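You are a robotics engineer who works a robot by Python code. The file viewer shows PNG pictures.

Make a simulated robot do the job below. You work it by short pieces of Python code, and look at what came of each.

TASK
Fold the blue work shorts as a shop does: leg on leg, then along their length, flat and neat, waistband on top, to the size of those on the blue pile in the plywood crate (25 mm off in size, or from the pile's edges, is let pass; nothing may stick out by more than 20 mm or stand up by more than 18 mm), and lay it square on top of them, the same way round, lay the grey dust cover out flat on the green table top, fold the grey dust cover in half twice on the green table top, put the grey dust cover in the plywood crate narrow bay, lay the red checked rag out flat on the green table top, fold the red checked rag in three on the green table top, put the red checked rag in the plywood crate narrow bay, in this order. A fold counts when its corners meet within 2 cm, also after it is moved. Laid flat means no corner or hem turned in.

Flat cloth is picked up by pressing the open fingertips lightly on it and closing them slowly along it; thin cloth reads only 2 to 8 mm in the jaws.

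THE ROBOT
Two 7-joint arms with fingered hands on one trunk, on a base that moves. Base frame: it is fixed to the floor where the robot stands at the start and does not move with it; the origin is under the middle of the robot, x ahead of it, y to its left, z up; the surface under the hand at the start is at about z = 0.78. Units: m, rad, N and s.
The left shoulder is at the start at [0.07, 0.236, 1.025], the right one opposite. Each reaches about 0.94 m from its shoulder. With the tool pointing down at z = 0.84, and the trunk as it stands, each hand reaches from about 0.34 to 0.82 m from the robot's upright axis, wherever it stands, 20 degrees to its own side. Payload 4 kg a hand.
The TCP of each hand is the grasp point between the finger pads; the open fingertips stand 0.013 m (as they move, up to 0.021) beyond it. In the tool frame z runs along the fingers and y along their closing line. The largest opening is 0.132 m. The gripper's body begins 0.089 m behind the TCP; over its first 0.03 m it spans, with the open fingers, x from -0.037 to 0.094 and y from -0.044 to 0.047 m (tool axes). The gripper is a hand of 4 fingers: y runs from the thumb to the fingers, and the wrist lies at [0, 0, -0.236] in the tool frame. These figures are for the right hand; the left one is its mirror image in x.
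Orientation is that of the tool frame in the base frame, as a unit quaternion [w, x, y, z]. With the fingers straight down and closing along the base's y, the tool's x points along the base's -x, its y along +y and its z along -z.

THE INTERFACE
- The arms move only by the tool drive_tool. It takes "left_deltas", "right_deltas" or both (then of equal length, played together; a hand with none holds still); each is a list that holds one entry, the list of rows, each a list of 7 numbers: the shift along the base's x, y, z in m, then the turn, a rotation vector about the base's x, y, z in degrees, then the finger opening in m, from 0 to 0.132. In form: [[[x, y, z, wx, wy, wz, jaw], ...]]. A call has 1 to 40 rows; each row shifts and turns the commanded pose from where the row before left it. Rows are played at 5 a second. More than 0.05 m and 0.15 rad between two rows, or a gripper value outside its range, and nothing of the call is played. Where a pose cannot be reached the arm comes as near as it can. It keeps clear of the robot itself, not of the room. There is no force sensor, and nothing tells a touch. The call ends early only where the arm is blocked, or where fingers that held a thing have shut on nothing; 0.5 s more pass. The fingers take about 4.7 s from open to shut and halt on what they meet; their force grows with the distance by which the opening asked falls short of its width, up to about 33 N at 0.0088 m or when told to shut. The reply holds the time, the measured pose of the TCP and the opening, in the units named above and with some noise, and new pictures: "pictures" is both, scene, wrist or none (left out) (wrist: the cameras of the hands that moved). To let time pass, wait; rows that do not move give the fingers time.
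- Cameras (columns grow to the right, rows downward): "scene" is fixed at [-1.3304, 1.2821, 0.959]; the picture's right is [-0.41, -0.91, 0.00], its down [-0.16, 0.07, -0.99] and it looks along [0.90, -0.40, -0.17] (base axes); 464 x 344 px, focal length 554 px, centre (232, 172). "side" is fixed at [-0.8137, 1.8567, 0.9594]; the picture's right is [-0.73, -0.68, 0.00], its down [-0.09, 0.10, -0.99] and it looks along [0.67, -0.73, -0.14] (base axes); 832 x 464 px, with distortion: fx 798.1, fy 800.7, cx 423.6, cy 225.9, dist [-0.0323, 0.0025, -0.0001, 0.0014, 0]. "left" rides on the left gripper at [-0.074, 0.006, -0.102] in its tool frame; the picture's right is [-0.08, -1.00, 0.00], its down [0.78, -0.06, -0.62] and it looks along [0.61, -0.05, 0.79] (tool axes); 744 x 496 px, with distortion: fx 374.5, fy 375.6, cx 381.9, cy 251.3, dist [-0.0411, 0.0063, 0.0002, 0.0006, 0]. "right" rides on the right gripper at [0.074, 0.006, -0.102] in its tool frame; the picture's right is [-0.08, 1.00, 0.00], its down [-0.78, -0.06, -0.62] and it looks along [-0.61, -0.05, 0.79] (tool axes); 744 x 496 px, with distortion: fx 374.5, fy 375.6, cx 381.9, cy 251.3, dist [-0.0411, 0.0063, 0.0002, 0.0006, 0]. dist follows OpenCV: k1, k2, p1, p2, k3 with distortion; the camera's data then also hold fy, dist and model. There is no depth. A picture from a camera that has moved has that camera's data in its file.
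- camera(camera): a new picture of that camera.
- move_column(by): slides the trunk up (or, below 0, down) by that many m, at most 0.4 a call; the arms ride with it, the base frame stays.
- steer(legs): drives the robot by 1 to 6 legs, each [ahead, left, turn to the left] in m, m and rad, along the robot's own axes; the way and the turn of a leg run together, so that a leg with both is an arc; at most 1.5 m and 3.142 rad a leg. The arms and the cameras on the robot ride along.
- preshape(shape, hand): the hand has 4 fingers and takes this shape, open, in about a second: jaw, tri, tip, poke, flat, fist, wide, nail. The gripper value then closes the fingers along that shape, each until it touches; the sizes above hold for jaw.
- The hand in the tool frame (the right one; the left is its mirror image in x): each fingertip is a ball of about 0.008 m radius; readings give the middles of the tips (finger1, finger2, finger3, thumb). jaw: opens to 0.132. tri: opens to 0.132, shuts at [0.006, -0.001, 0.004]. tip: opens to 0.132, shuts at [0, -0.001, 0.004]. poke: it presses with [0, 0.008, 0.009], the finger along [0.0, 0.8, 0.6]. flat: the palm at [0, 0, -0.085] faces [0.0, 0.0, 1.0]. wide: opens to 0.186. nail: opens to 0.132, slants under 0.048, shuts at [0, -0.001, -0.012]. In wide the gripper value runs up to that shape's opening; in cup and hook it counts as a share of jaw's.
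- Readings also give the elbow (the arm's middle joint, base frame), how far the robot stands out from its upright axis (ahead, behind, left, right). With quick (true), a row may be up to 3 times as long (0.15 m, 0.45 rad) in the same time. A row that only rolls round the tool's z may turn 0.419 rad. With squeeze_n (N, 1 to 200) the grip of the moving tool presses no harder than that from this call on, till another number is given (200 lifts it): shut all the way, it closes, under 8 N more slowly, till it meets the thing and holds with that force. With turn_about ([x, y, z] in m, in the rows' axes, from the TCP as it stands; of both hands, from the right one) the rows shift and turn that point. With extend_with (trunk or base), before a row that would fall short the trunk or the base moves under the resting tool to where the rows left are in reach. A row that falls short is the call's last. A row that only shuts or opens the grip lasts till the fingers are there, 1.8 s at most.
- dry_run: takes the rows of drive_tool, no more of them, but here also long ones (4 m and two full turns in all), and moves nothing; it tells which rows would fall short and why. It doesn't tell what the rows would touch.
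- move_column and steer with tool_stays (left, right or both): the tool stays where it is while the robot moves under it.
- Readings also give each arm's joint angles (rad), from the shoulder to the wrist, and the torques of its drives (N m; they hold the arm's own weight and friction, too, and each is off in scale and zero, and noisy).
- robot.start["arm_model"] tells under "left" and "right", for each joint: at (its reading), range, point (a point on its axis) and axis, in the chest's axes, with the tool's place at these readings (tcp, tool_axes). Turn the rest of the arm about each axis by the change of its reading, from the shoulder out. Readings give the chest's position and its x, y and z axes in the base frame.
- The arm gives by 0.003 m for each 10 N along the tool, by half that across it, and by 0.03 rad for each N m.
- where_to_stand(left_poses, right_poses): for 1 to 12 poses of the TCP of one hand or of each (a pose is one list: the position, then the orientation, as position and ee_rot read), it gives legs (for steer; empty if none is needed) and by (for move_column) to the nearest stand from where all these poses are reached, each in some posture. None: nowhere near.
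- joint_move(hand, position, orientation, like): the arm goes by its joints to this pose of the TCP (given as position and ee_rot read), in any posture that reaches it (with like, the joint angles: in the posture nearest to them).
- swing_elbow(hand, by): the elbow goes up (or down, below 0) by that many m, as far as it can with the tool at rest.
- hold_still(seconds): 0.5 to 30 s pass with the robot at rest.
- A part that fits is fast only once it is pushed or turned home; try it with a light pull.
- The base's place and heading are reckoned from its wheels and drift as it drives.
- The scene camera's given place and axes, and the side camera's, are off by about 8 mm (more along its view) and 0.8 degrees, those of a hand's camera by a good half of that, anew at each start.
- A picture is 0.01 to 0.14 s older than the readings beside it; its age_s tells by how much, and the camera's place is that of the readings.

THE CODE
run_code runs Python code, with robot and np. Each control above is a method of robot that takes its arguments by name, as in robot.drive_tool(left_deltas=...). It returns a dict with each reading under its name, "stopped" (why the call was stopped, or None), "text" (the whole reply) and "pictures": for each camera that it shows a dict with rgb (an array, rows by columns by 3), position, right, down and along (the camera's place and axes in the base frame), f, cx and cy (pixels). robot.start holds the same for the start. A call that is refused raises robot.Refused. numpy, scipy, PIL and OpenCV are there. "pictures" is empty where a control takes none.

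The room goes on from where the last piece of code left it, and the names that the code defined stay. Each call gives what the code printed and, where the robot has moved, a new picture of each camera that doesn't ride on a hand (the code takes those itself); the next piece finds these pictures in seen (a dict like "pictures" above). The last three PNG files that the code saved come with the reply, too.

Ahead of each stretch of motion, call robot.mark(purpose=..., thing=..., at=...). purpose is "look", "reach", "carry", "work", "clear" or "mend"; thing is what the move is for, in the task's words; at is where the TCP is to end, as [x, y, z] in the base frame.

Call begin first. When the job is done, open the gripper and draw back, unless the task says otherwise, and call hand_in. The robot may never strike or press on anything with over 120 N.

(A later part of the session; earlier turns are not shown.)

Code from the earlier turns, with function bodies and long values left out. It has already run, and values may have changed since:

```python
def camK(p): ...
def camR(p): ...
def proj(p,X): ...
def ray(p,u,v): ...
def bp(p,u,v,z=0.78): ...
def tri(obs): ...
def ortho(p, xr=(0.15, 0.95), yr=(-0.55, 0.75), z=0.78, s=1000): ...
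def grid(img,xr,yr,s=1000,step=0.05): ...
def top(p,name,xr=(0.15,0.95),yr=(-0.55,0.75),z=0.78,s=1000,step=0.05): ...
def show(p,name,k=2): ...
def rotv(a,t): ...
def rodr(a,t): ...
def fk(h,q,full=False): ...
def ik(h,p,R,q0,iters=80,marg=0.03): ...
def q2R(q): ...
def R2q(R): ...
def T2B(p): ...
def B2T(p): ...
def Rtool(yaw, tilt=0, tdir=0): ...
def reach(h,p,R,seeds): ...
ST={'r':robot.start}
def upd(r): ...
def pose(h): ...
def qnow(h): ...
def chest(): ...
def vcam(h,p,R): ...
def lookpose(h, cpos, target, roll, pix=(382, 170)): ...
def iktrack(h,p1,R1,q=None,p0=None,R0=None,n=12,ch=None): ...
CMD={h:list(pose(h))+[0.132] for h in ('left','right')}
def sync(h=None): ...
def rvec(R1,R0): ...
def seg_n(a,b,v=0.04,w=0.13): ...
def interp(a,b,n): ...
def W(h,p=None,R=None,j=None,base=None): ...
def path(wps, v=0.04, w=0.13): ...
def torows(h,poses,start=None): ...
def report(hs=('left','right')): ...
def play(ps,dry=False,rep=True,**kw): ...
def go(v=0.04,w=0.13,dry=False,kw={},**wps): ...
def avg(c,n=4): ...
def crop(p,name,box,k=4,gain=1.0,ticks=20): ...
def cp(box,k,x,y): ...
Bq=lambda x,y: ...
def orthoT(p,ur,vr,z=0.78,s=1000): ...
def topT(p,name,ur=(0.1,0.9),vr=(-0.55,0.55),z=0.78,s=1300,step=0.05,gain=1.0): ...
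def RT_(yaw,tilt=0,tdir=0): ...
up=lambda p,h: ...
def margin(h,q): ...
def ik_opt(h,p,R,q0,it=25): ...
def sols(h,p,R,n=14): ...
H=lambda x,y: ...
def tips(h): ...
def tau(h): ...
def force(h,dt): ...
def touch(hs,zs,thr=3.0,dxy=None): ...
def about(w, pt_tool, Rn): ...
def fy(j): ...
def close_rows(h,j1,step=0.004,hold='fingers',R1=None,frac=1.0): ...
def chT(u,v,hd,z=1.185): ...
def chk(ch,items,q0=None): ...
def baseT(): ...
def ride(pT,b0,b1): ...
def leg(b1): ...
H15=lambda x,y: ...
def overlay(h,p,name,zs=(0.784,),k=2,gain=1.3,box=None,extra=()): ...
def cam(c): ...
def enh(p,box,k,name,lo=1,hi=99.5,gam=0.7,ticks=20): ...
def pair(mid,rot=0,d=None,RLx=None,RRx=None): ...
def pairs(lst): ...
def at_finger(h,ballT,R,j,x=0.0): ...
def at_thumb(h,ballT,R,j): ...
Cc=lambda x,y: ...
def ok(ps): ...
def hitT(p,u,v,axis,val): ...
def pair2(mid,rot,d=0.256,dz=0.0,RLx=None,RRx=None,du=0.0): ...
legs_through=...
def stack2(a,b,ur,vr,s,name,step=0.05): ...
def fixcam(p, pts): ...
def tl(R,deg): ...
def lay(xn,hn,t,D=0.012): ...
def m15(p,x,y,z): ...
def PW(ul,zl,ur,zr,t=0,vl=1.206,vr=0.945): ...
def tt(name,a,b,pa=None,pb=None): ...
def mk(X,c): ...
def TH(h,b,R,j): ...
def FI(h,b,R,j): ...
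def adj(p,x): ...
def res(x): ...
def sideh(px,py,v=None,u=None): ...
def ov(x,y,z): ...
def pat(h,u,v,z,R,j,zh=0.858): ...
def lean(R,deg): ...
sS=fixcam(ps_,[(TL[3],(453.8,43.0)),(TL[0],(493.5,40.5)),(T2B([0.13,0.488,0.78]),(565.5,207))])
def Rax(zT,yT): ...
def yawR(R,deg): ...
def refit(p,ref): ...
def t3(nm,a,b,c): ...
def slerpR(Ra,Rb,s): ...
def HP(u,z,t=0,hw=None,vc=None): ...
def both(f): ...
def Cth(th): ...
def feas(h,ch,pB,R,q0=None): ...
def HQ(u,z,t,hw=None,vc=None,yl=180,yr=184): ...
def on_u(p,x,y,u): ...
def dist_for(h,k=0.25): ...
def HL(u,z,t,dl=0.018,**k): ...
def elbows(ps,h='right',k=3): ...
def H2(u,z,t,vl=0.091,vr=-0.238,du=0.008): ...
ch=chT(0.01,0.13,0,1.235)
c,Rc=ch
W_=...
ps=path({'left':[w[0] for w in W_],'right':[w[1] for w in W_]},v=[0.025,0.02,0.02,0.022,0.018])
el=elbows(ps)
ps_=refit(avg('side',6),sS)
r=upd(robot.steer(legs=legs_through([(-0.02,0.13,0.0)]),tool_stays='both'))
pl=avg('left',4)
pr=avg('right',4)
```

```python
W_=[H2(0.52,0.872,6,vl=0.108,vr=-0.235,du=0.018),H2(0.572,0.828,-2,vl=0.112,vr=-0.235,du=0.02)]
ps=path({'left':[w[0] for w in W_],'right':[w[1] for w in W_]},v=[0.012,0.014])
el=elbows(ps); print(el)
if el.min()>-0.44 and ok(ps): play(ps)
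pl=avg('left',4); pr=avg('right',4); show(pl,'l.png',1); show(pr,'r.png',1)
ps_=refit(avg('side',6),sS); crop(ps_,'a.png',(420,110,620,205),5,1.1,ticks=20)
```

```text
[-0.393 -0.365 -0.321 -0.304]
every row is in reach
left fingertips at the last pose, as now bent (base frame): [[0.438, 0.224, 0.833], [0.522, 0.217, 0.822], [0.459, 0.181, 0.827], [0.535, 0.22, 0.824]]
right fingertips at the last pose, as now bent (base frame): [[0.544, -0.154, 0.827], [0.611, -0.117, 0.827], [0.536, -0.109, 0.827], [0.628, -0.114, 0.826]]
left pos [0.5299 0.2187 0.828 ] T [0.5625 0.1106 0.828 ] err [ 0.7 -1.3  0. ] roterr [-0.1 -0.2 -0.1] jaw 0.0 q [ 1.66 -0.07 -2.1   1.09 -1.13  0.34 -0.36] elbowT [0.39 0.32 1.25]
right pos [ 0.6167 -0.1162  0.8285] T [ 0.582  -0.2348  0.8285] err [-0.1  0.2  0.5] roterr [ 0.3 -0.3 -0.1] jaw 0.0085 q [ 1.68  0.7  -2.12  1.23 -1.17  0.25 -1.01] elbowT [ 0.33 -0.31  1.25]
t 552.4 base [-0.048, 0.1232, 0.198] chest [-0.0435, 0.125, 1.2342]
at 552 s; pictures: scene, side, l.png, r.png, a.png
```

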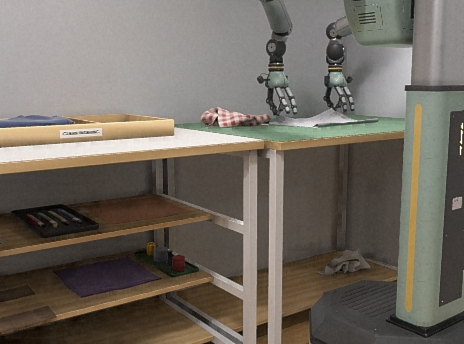

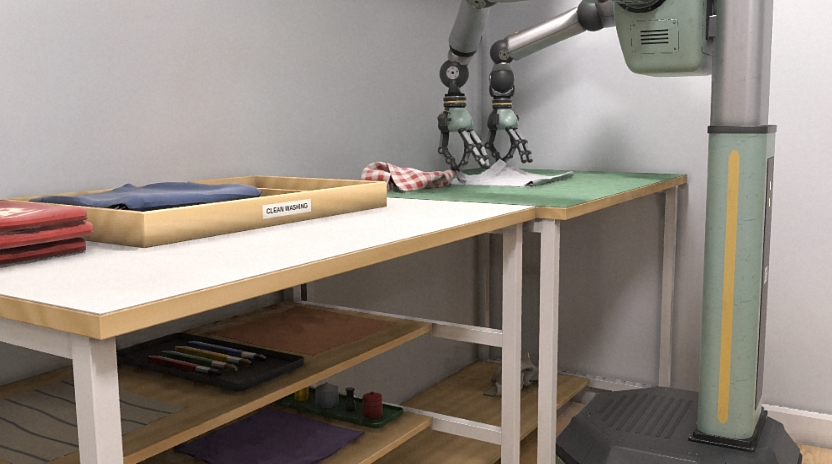

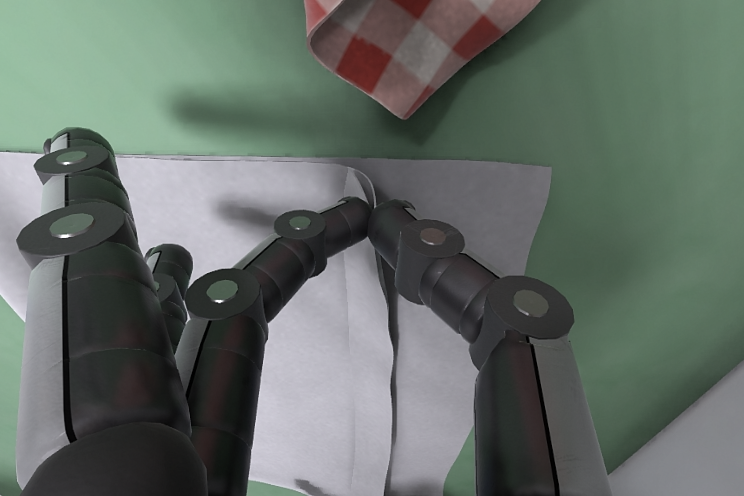

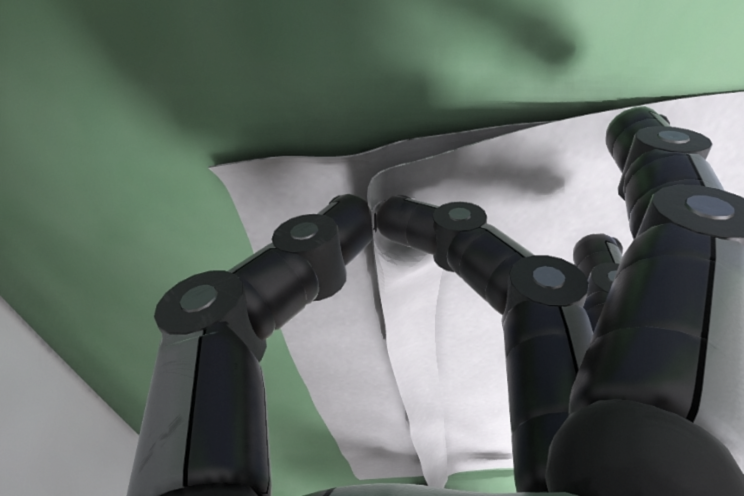

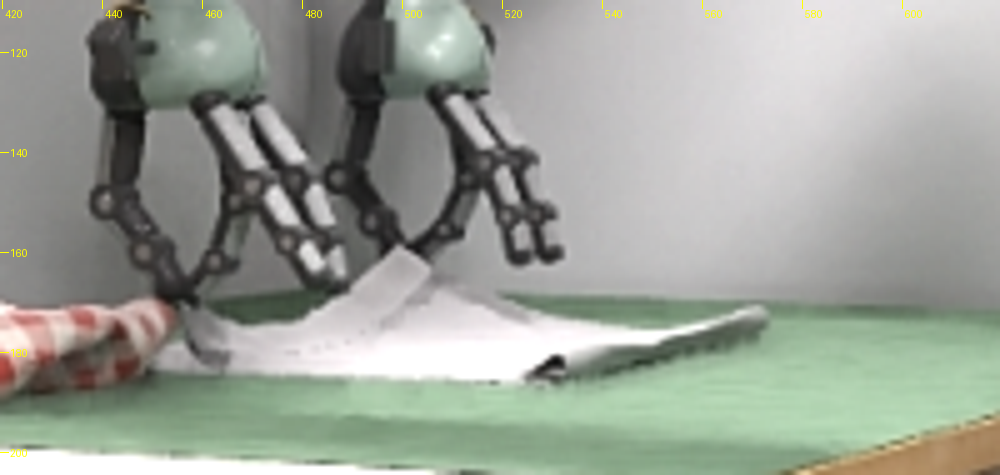

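```python
w=H2(0.597,0.803,-2.5,vl=0.115,vr=-0.237,du=0.02)
go(left=[w[0]],right=[w[1]],v=0.009)
pl=avg('left',3); pr=avg('right',3); crop(pl,'l0.png',(200,110,560,400),3,1.3); 
robot.mark(purpose='clear',thing='grey dust cover',at=list(w[0][0]))
def opn(h,j1,dz=0.004,du=0.0,n=6):
    p,R,j=CMD[h]; return [(p+T2B([du*s,0,0])*[1,1,0]+np.array([0,0,dz*s]),R,j+(j1-j)*s) for s in np.arange(1,n+1)/n]
play({'left':opn('left',0.05,n=9),'right':opn('right',0.05,n=9)})
pl=avg('left',4); pr=avg('right',4); show(pl,'l.png',1); show(pr,'r.png',1)
ps_=refit(avg('side',6),sS); crop(ps_,'a.png',(420,130,620,205),5,1.1,ticks=20)
```

```text
left pos [0.5545 0.2274 0.804 ] T [0.5883 0.1143 0.804 ] err [ 1.4 -0.4  1. ] roterr [ 0.2 -0.  -0.1] jaw 0.0 q [ 1.59 -0.16 -2.19  0.86 -1.11  0.44 -0.47] elbowT [0.39 0.29 1.22]
right pos [ 0.6414 -0.1136  0.8038] T [ 0.6067 -0.2371  0.8038] err [-0.3 -0.1  0.8] roterr [ 0.  -0.1 -0. ] jaw 0.0085 q [ 1.61  0.58 -2.15  1.02 -1.14  0.32 -1.08] elbowT [ 0.35 -0.27  1.23]
t 553.8 base [-0.048, 0.1232, 0.198] chest [-0.0435, 0.1251, 1.2342]
left pos [0.5545 0.2272 0.8072] T [0.5883 0.1141 0.8072] err [ 1.4 -0.6  0.2] roterr [ 0.2 -0.  -0.1] jaw 0.0488 q [ 1.6  -0.16 -2.18  0.87 -1.11  0.44 -0.46] elbowT [0.39 0.29 1.23]
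right pos [ 0.6416 -0.1133  0.8067] T [ 0.607  -0.2368  0.8067] err [-0.1  0.2 -0.3] roterr [ 0.  -0.1 -0.2] jaw 0.0479 q [ 1.62  0.59 -2.14  1.03 -1.14  0.32 -1.08] elbowT [ 0.35 -0.27  1.23]
t 558.4 base [-0.048, 0.1232, 0.198] chest [-0.0433, 0.1251, 1.2342]
at 558 s; pictures: scene, side, l.png, r.png, a.png
```

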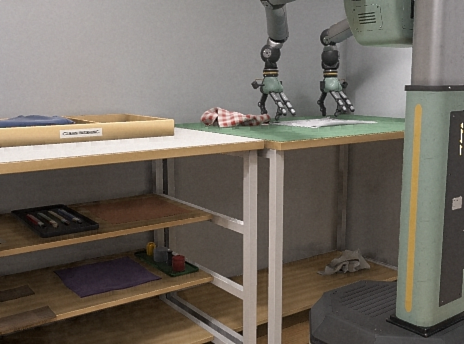

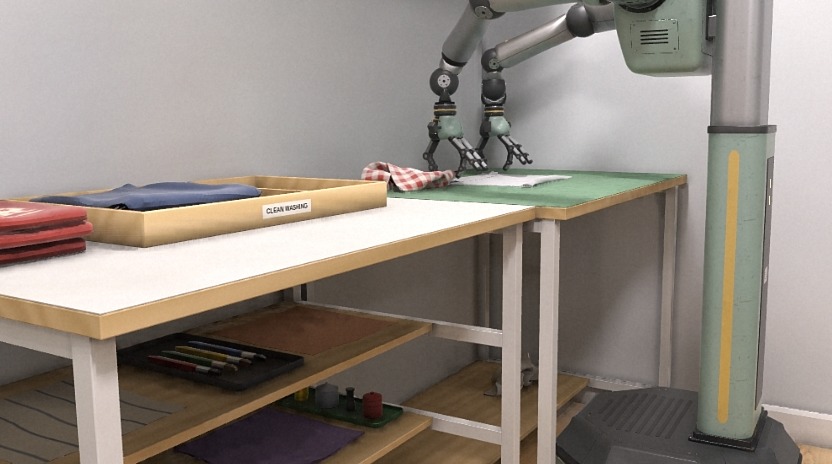

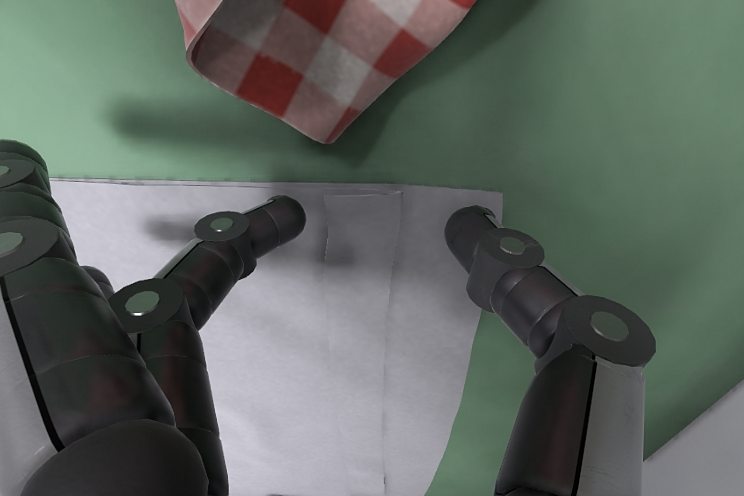

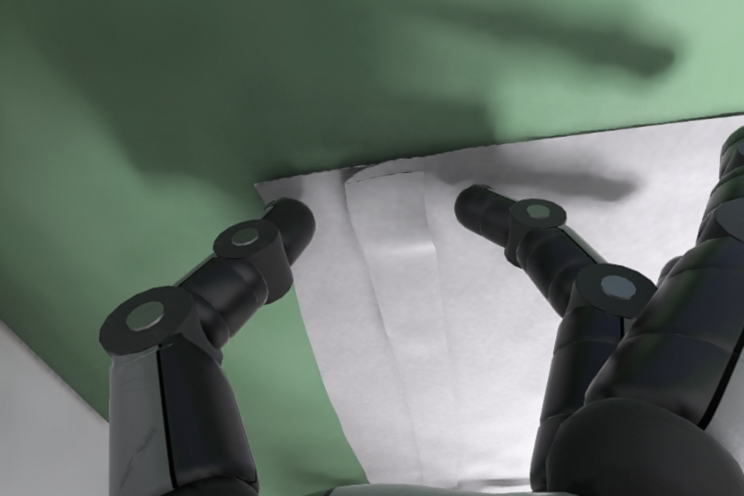

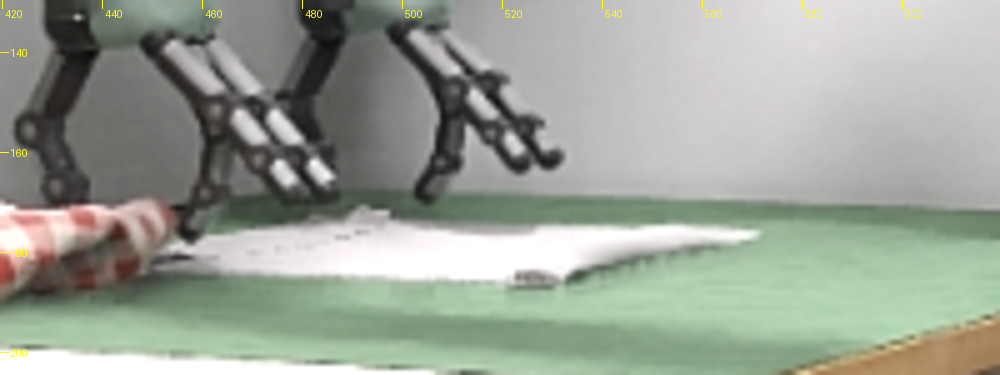

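```python
for n,p,px in [('Lband',pl,(326,197)),('Lfold',pl,(402,192)),('Lfar',pl,(503,193)),('Rband',pr,(424,173)),('Rfold',pr,(346,183)),('Rfar',pr,(254,184))]:
    print(n,B2T(bp(p,*px,0.785)).round(4))
uLb=B2T(bp(pl,326,215,0.786))[0]; uRb=B2T(bp(pr,426,200,0.786))[0]
Rb=RT_(180,0.5,0)
tl_=[uLb+0.008,0.101]; tr_=[uRb+0.008,-0.229]
robot.mark(purpose='work',thing='grey dust cover',at=list(T2B(tl_+[0.80])))
go(left=[TH('left',tl_+[0.803],Rb,0.05),TH('left',tl_+[0.7965],Rb,0.05)],right=[TH('right',tr_+[0.805],Rb,0.05),TH('right',tr_+[0.7975],Rb,0.05)],v=[0.014,0.005])
z0=min(CMD['left'][0][2],CMD['right'][0][2]); print(z0)
touch(['left','right'],[z0-0.002,z0-0.0035,z0-0.005,z0-0.0065],thr=3.0)
pl=avg('left',2); pr=avg('right',2); crop(pl,'l.png',(240,130,600,380),3,1.3); crop(pr,'r.png',(160,110,520,360),3,1.3)
```

```text
Lband [0.5677 0.1143 0.785 ]
Lfold [0.5962 0.1192 0.785 ]
Lfar [0.6333 0.1226 0.785 ]
Rband [ 0.5896 -0.2432  0.785 ]
Rfold [ 0.6189 -0.2421  0.785 ]
Rfar [ 0.653  -0.2453  0.785 ]
left pos [0.5106 0.2044 0.8   ] T [0.5408 0.1004 0.8   ] err [ 0.1 -0.6  0.3] roterr [-0.2  0.2 -0.1] jaw 0.0491 q [ 1.61 -0.05 -2.08  1.19 -1.1   0.21 -0.29] elbowT [0.39 0.32 1.23]
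right pos [ 0.5954 -0.1147  0.8006] T [ 0.5614 -0.2291  0.8006] err [-0.6 -0.3 -0.1] roterr [ 0.1  0.2 -0. ] jaw 0.0482 q [ 1.66  0.76 -2.13  1.37 -1.08  0.15 -0.94] elbowT [ 0.32 -0.32  1.24]
t 560.1 base [-0.048, 0.1232, 0.198] chest [-0.0435, 0.1248, 1.2338]
0.7996944379882815
left cmd 0.7976944379882815 z 0.7979 F [0.1 0.2 0.3] tipz [-0.0115  0.0054 -0.0115  0.0036] jaw 0.0491
right cmd 0.7976944379882815 z 0.7977 F [ 0.   0.3 -0. ] tipz [-0.0119  0.0065 -0.0118  0.0035] jaw 0.0482
left cmd 0.7961944379882816 z 0.7961 F [-0.2  0.8  1.8] tipz [-0.0115  0.0054 -0.0115  0.0036] jaw 0.0491
right cmd 0.7961944379882816 z 0.7962 F [0.  0.2 0.3] tipz [-0.0119  0.0065 -0.0118  0.0035] jaw 0.0482
left cmd 0.7946944379882815 z 0.7949 F [-0.8  1.1  2.7] tipz [-0.0115  0.0054 -0.0115  0.0036] jaw 0.0491
right cmd 0.7946944379882815 z 0.7956 F [-1.3 -0.4  4.1] tipz [-0.0119  0.0048 -0.0118  0.0035] jaw 0.0486
left cmd 0.7931944379882816 z 0.7945 F [-0.5  1.5  4.6] tipz [-0.0115  0.0054 -0.0115  0.0036] jaw 0.0493
at 563 s; pictures: scene, side, l.png, r.png
```

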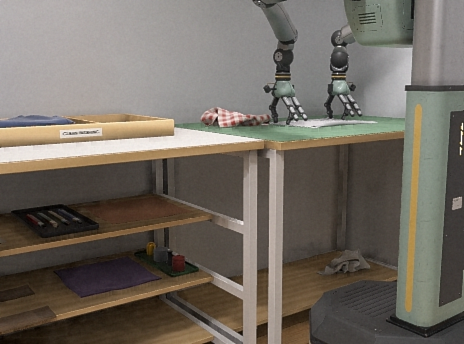

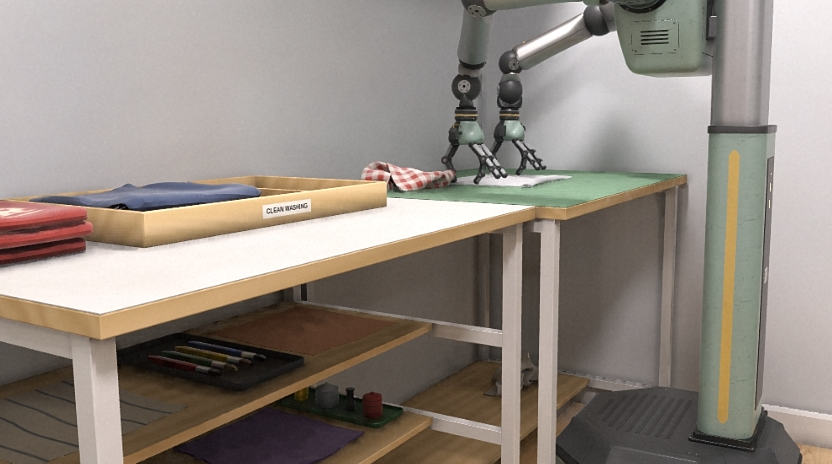

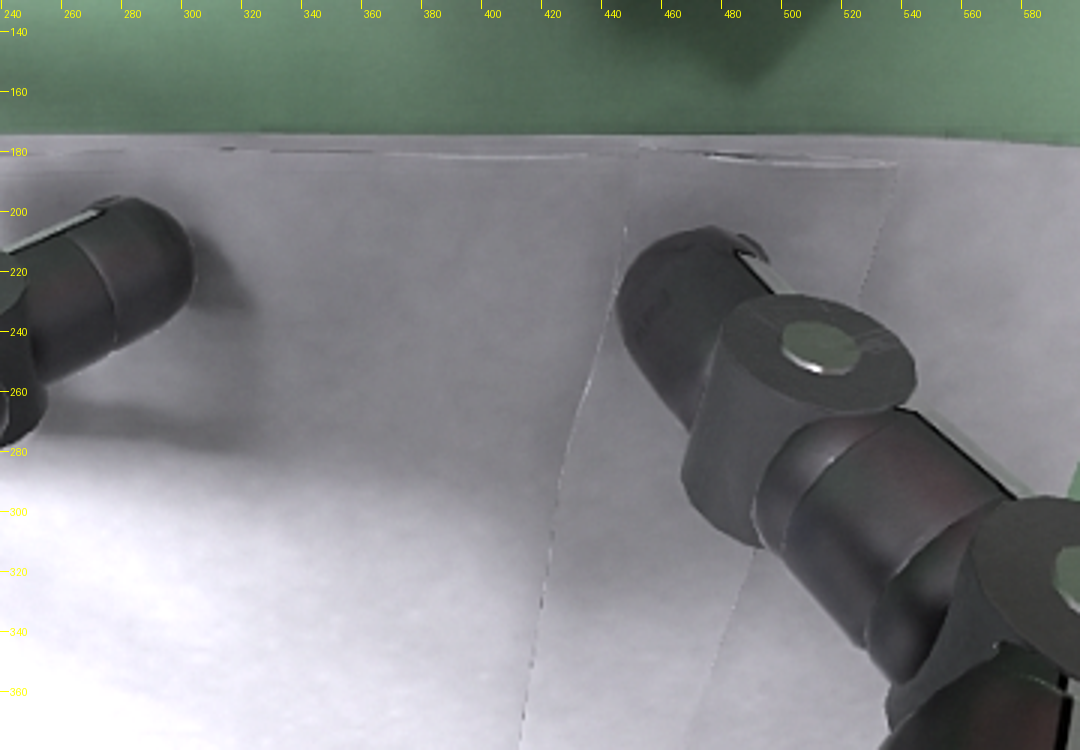

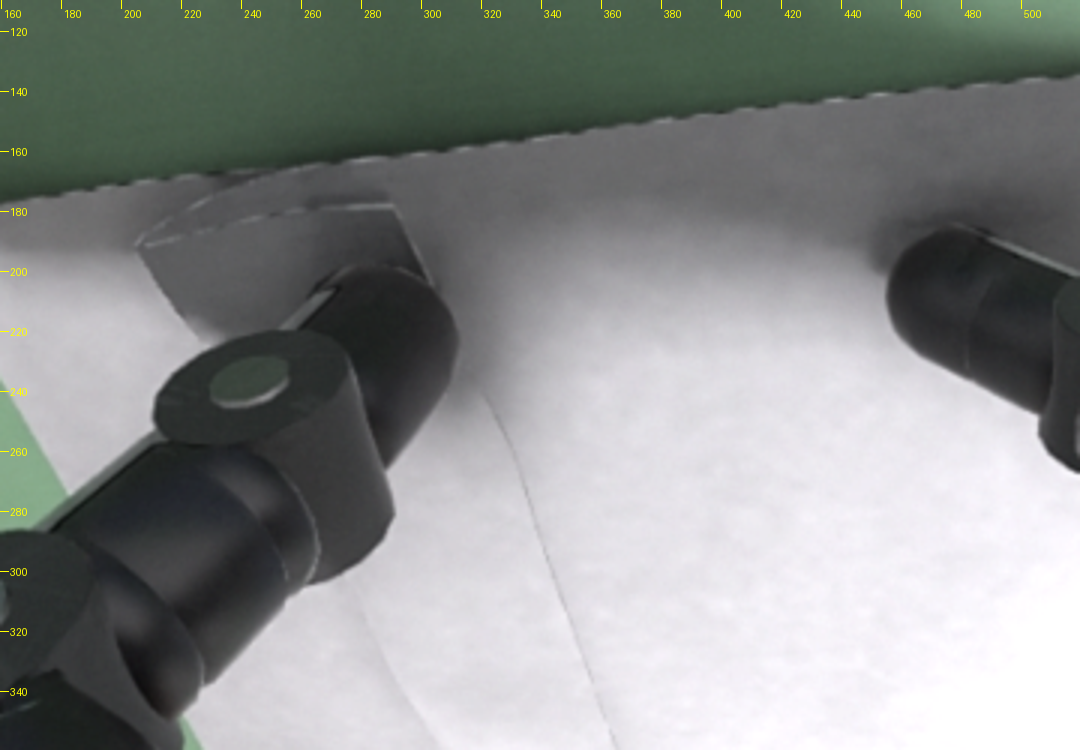

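```python
rl=close_rows('left',0.082,step=0.004,hold='fingers'); rr=close_rows('right',0.082,step=0.004,hold='fingers')
play({'left':rl,'right':rr})
print(ST['r']['left_fingertips'],ST['r']['right_fingertips'])
pl=avg('left',3); pr=avg('right',3); crop(pl,'l.png',(240,130,660,496),2,1.3); crop(pr,'r.png',(100,110,520,496),2,1.3)
ps_=refit(avg('side',6),sS); crop(ps_,'a.png',(420,130,620,205),5,1.1,ticks=20)
```

```text
left pos [0.5275 0.2079 0.7936] T [0.558  0.1005 0.7936] err [ 1.3 -0.2  0.3] roterr [-0.3  0.4 -0.1] jaw 0.0848 q [ 1.59 -0.09 -2.1   1.08 -1.09  0.26 -0.34] elbowT [0.39 0.31 1.22]
right pos [ 0.6115 -0.111   0.7951] T [ 0.5779 -0.2287  0.7951] err [-0.2  0.3  0.3] roterr [ 0.   0.3 -0. ] jaw 0.0835 q [ 1.63  0.71 -2.13  1.27 -1.08  0.19 -0.97] elbowT [ 0.33 -0.31  1.24]
t 564.8 base [-0.0479, 0.1232, 0.198] chest [-0.0434, 0.125, 1.2338]
[[-0.0227, 0.102, -0.0115], [-0.0006, 0.0529, 0.005], [0.0236, 0.1014, -0.0115], [-0.0004, -0.0507, 0.0037]] [[0.0232, 0.102, -0.0119], [-0.0002, 0.0511, 0.0049], [-0.0224, 0.1025, -0.0118], [0.0003, -0.0518, 0.0029]]
at 566 s; pictures: scene, side, l.png, r.png, a.png
```

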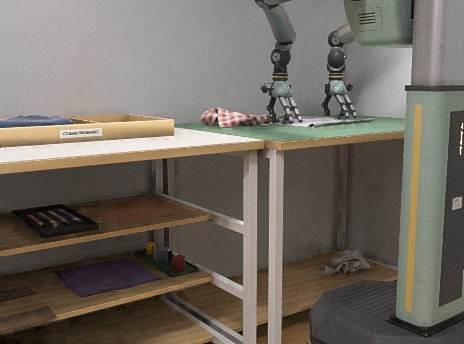

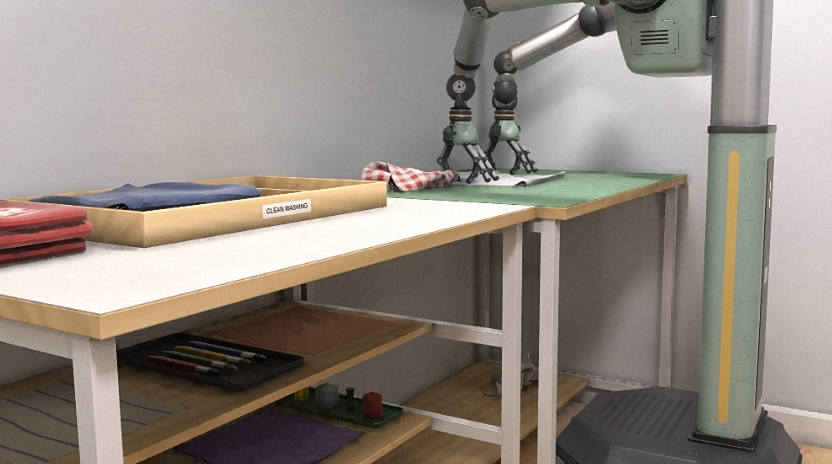

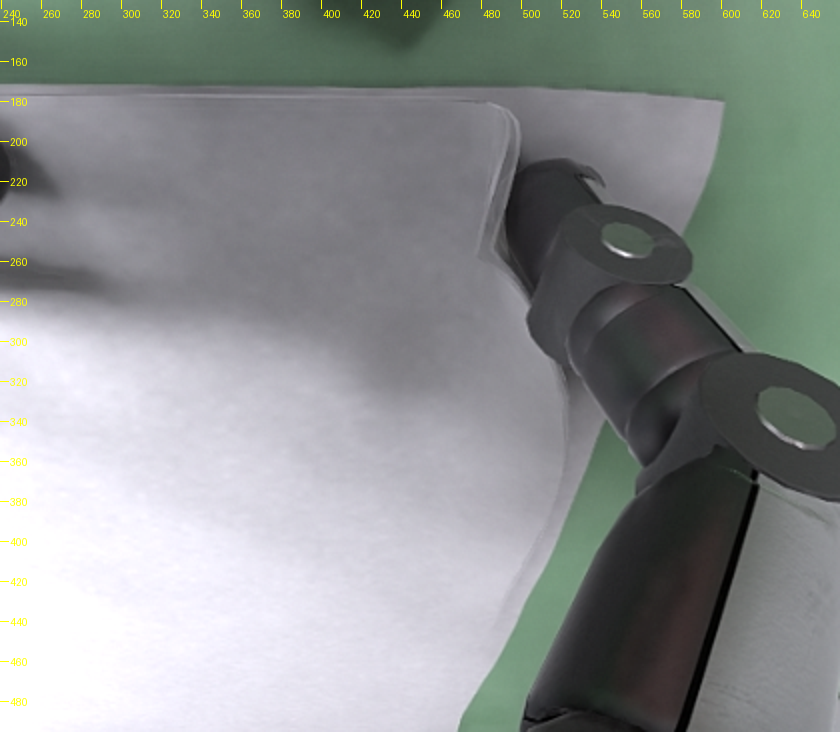

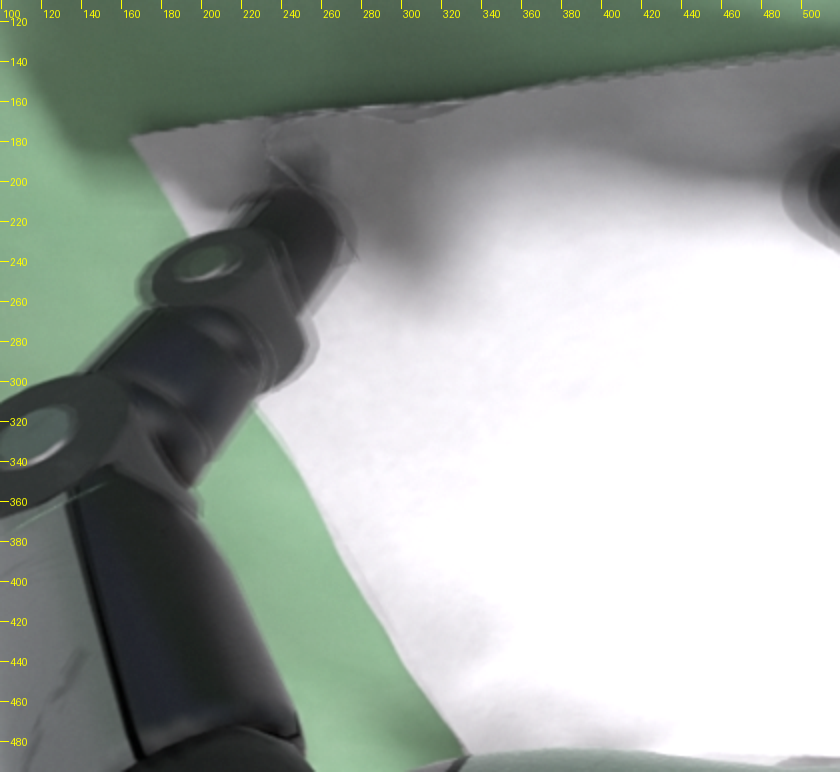

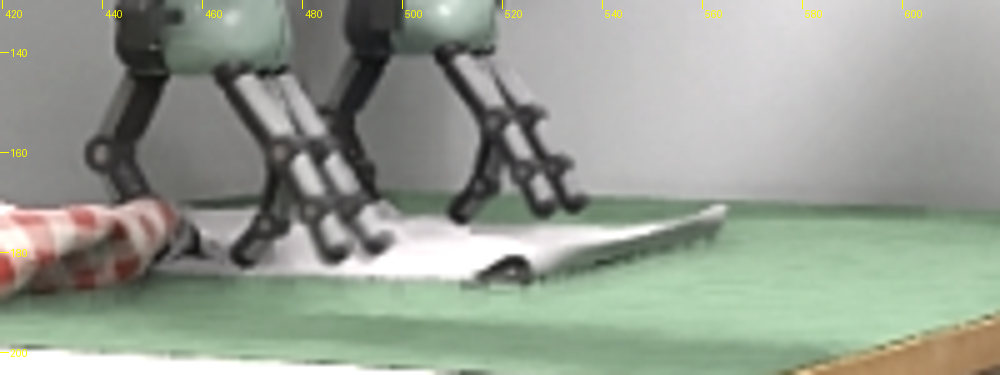

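```python
pl=avg('left',8); pr=avg('right',8)
enh(pl,(380,150,640,496),3,'l.png',lo=2,hi=99.7,gam=1.0); enh(pr,(140,140,400,496),3,'r.png',lo=2,hi=99.7,gam=1.0)
for n,p,px in [('Lfar',pl,(602,180)),('Ltop',pl,(498,195)),('Rfar',pr,(164,177)),('Rtop',pr,(233,180))]:
    print(n,B2T(bp(p,*px,0.785)).round(4))
print([B2T(t).round(4) for t in tips('left')],[B2T(t).round(4) for t in tips('right')])
topT(pr,'t.png',ur=(0.3,0.7),vr=(-0.3,0.15),z=0.785,s=2000)
```

```text
Lfar [0.6305 0.1223 0.785 ]
Ltop [0.5973 0.1141 0.785 ]
Rfar [ 0.6514 -0.2473  0.785 ]
Rtop [ 0.6278 -0.2442  0.785 ]
[array([0.456 , 0.1234, 0.8049]), array([0.5051, 0.1012, 0.7885]), array([0.4566, 0.0771, 0.8051]), array([0.6087, 0.1008, 0.7899])] [array([ 0.4758, -0.2519,  0.8065]), array([ 0.5268, -0.2285,  0.79  ]), array([ 0.4754, -0.2063,  0.8065]), array([ 0.6297, -0.229 ,  0.7924])]
at 566 s; pictures: l.png, r.png, t.png
```

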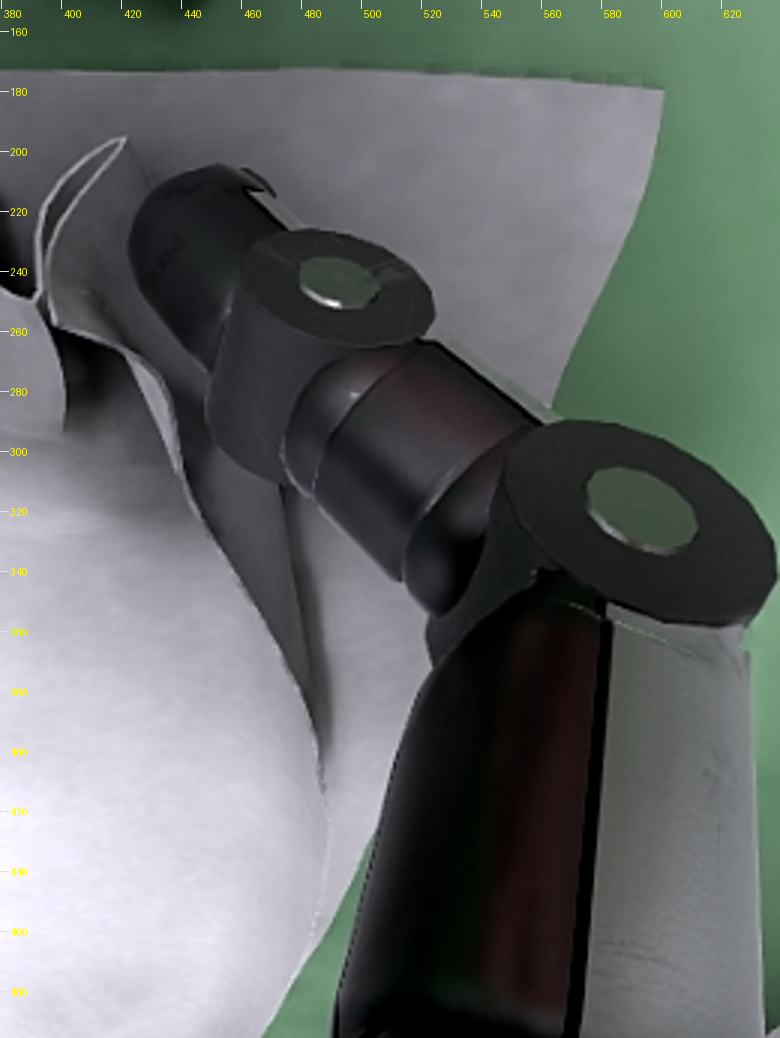

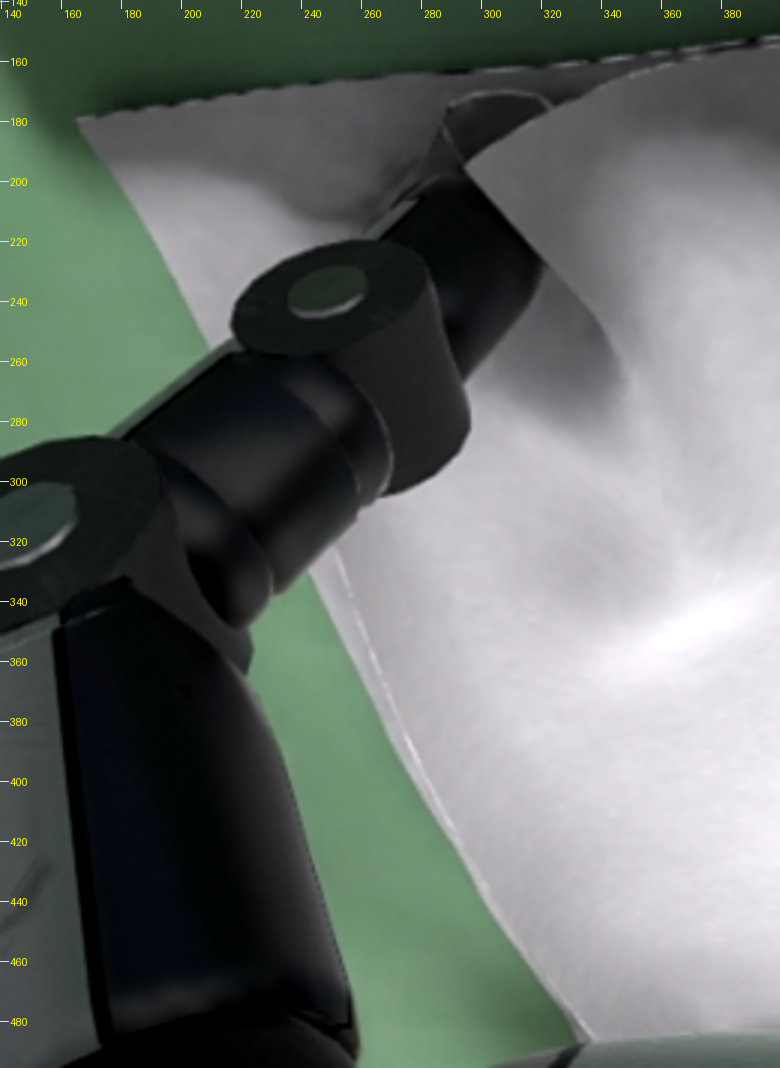

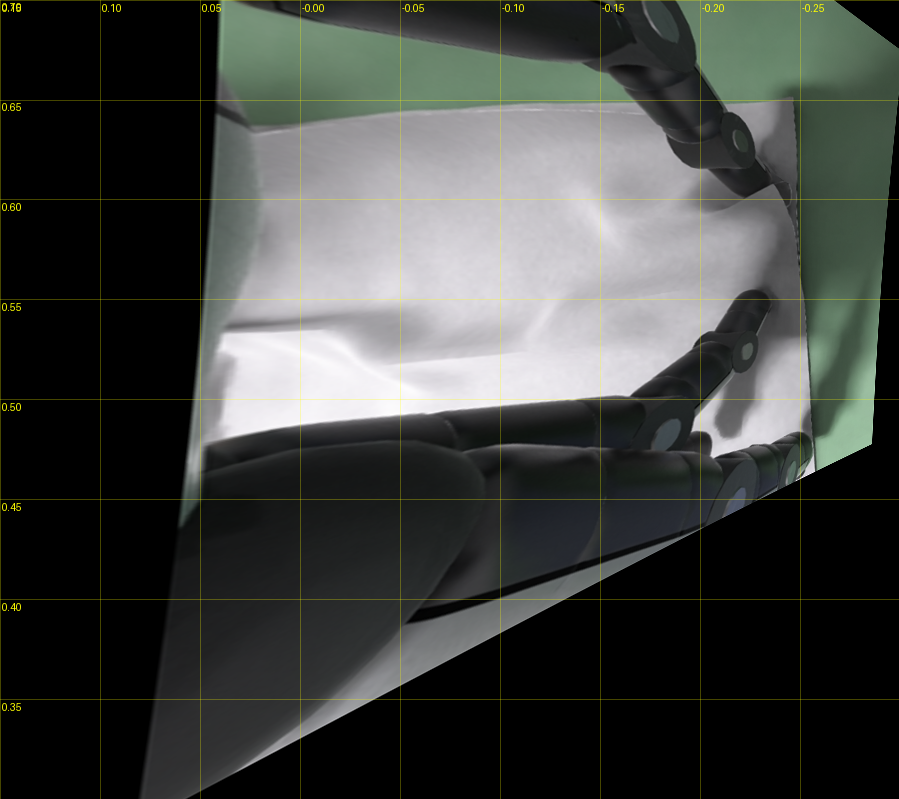

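```python
r=upd(robot.hold_still(seconds=0.5)); report()
print([B2T(t).round(4) for t in tips('left')],[B2T(t).round(4) for t in tips('right')])
pl=avg('left',4); pr=avg('right',4); show(pl,'l.png',1); show(pr,'r.png',1)
ps_=refit(avg('side',6),sS); crop(ps_,'a.png',(420,130,620,205),5,1.1,ticks=20)
```

```text
left pos [0.5271 0.2077 0.7936] T [0.5576 0.1004 0.7936] err [ 0.9 -0.4  0.3] roterr [-0.   0.  -0.1] jaw 0.0383 q [ 1.59 -0.09 -2.1   1.09 -1.09  0.25 -0.34] elbowT [0.39 0.31 1.22]
right pos [ 0.6113 -0.1112  0.7952] T [ 0.5777 -0.2288  0.7952] err [-0.4  0.1  0.4] roterr [ 0.1  0.2 -0. ] jaw 0.0439 q [ 1.63  0.71 -2.13  1.28 -1.08  0.18 -0.97] elbowT [ 0.33 -0.31  1.24]
t 566.8 base [-0.048, 0.1232, 0.198] chest [-0.0437, 0.125, 1.2338]
[array([0.4621, 0.1233, 0.7996]), array([0.5294, 0.1004, 0.7899]), array([0.4608, 0.0775, 0.7999]), array([0.5825, 0.1007, 0.7907])] [array([ 0.4797, -0.251 ,  0.8026]), array([ 0.548 , -0.2291,  0.7894]), array([ 0.4806, -0.2054,  0.8029]), array([ 0.609 , -0.2291,  0.7927])]
at 567 s; pictures: scene, side, l.png, r.png, a.png
```

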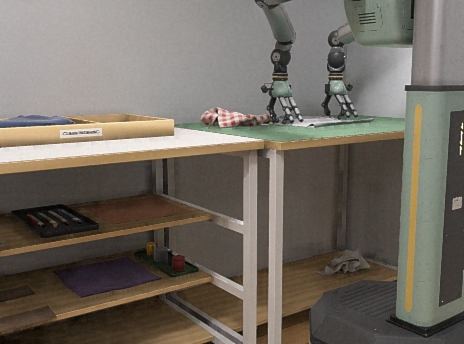

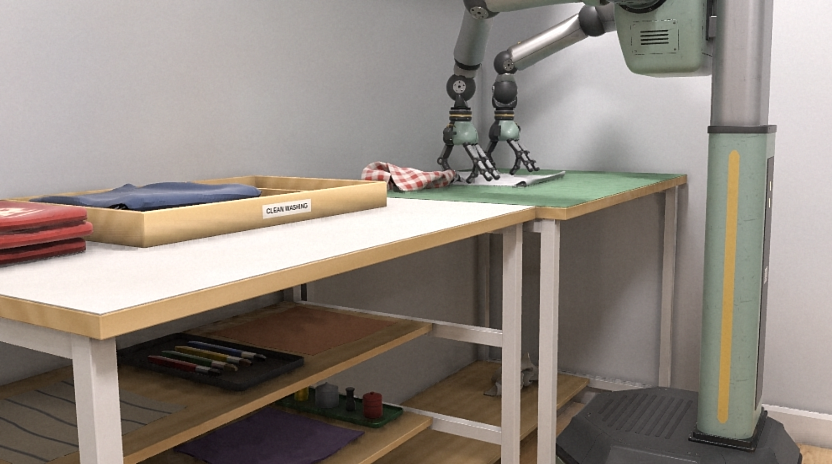

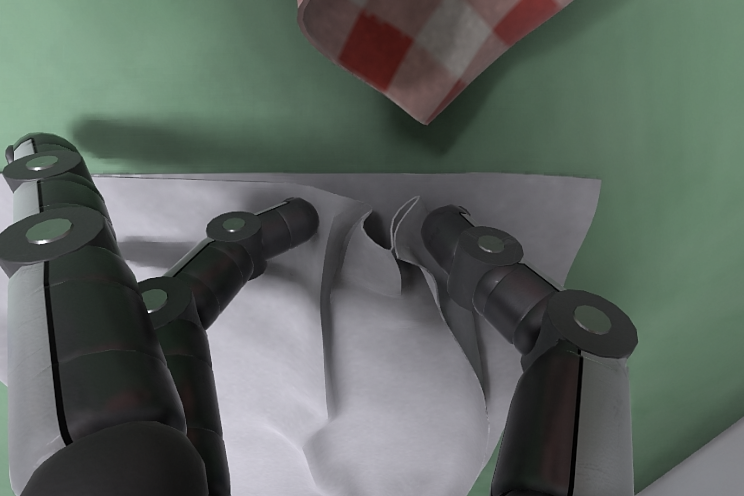

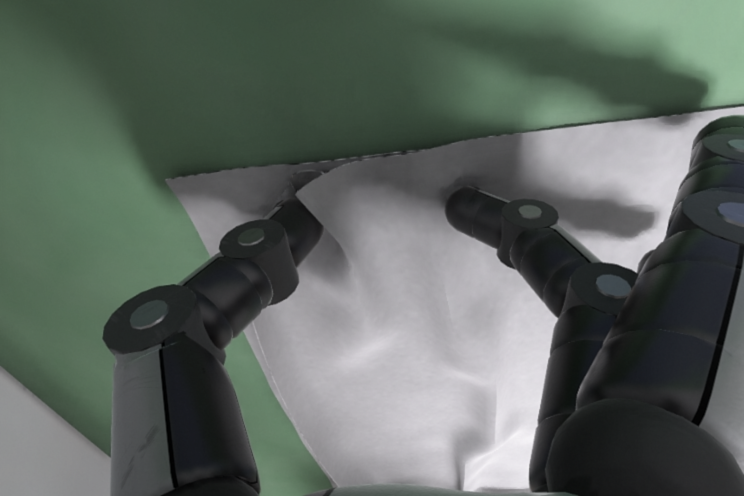

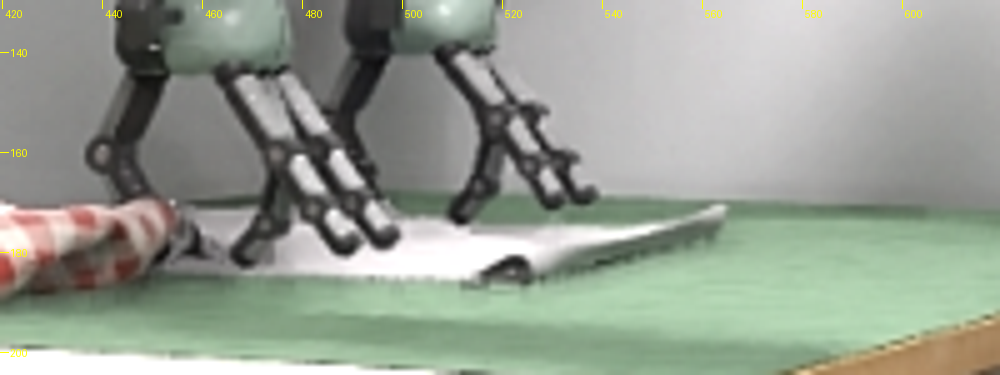

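```python
robot.mark(purpose='mend',thing='grey dust cover',at=list(T2B([0.57,0.10,0.85])))
ps={}
for h in ('left','right'):
    p,R,_=CMD[h]; j0=ST['r'][h+'_gripper_width']; rows=[]
    du=T2B([0.008,0,0])*[1,1,0]
    for s in np.arange(1,13)/12: rows.append((p+du*max(0,2*s-1),R,0.05+(0.102-0.05)*s))
    pe=rows[-1][0]
    rows+= [(pe+[0,0,0.001],R,0.106),(pe+[0,0,0.006],R,0.110),(pe+[0,0,0.02],R,0.114),(pe+[0,0,0.045],R,0.118),(pe+[0,0,0.07],R,0.12)]
    ps[h]=rows
play(ps)
pl=avg('left',5); pr=avg('right',5); show(pl,'l.png',1); show(pr,'r.png',1)
ps_=refit(avg('side',6),sS); crop(ps_,'a.png',(420,130,620,205),5,1.1,ticks=20)
```

```text
left pos [0.5351 0.2099 0.8638] T [0.5659 0.101  0.8638] err [1.1 0.2 0.5] roterr [ 0.  -0.1 -0.1] jaw 0.1184 q [ 1.71 -0.07 -2.06  1.14 -1.16  0.31 -0.33] elbowT [0.39 0.32 1.27]
right pos [ 0.6194 -0.1088  0.8647] T [ 0.5861 -0.2281  0.8647] err [-0.2  0.9 -0.1] roterr [ 0.1  0.2 -0. ] jaw 0.1183 q [ 1.75  0.73 -2.1   1.31 -1.19  0.23 -0.98] elbowT [ 0.32 -0.31  1.27]
t 571.7 base [-0.048, 0.1232, 0.198] chest [-0.0438, 0.1248, 1.2383]
at 572 s; pictures: scene, side, l.png, r.png, a.png
```

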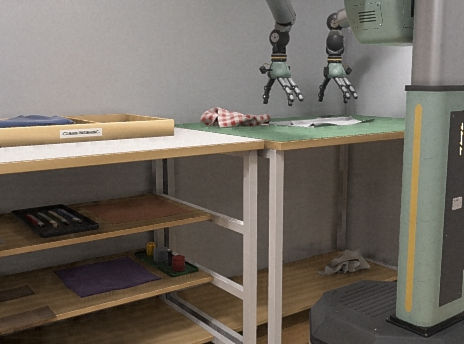

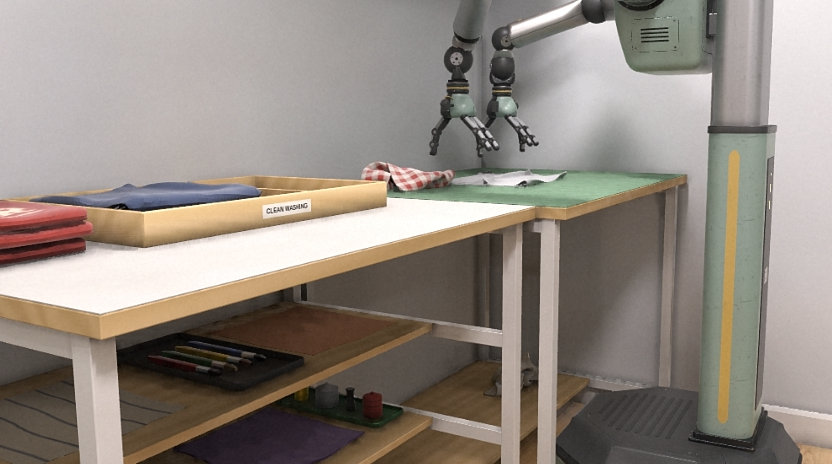

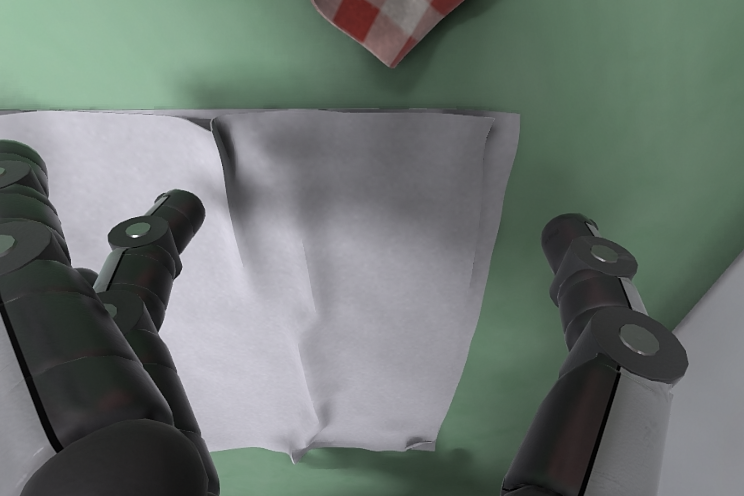

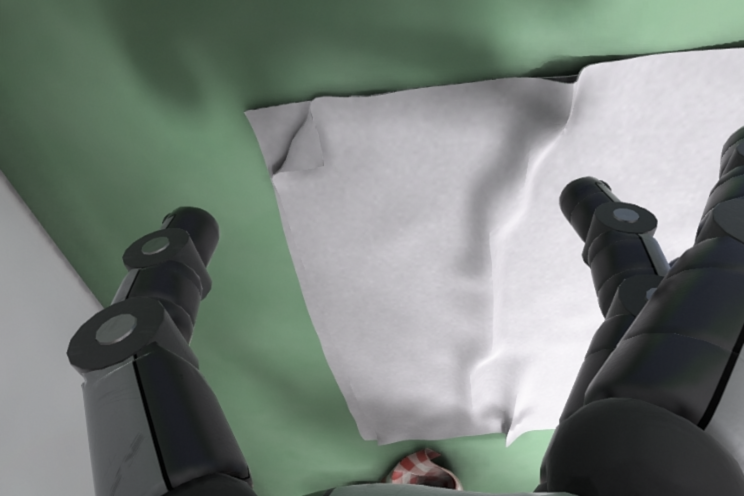

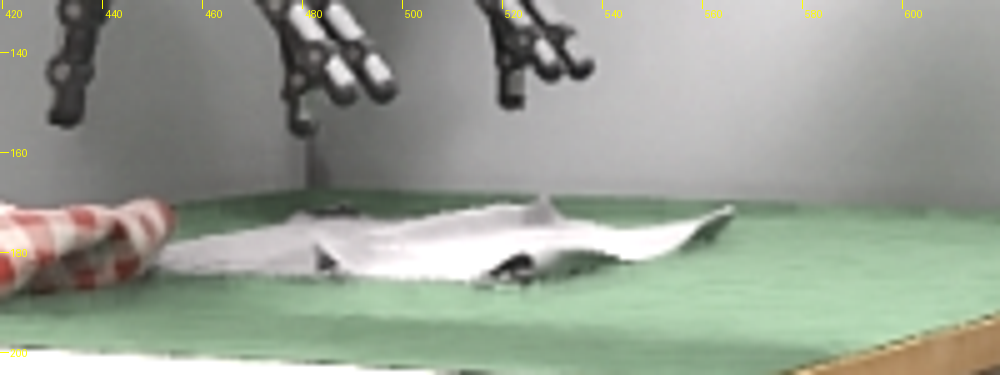

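```python
topT(pl,'a.png',ur=(0.3,0.7),vr=(-0.3,0.15),z=0.785,s=2000)
topT(pr,'b.png',ur=(0.3,0.7),vr=(-0.3,0.15),z=0.785,s=2000)
for n,p,px in [('Lfar',pl,(520,114)),('Ltop',pl,(496,118)),('Rfar',pr,(244,111)),('earA',pr,(313,98)),('earB',pr,(273,177)),('earTip',pr,(323,165))]:
    print(n,B2T(bp(p,*px,0.785)).round(4))
# fold ends from the side camera, by their known v
def on_v(p,x,y,v,off=np.array([0.023,0.008,0])):
    a=B2T(bp(p,x,y,0.80)); o=B2T(p['position']); d=a-o; s=(v+off[1]-o[1])/d[1]; return (o+s*d-off).round(3)
print('then',on_v(ps_,533,184,0.105),on_v(ps_,571,176,-0.257),'now',on_v(ps_,527,183,0.105),on_v(ps_,566,172,-0.257))
```

```text
Lfar [0.633  0.1208 0.785 ]
Ltop [0.6219 0.118  0.785 ]
Rfar [ 0.6525 -0.2462  0.785 ]
earA [ 0.6176 -0.2493  0.785 ]
earB [ 0.6473 -0.21    0.785 ]
earTip [ 0.6188 -0.2147  0.785 ]
then [0.333 0.105 0.784] [ 0.366 -0.257  0.778] now [0.349 0.105 0.786] [ 0.382 -0.257  0.789]
at 572 s; pictures: a.png, b.png
```

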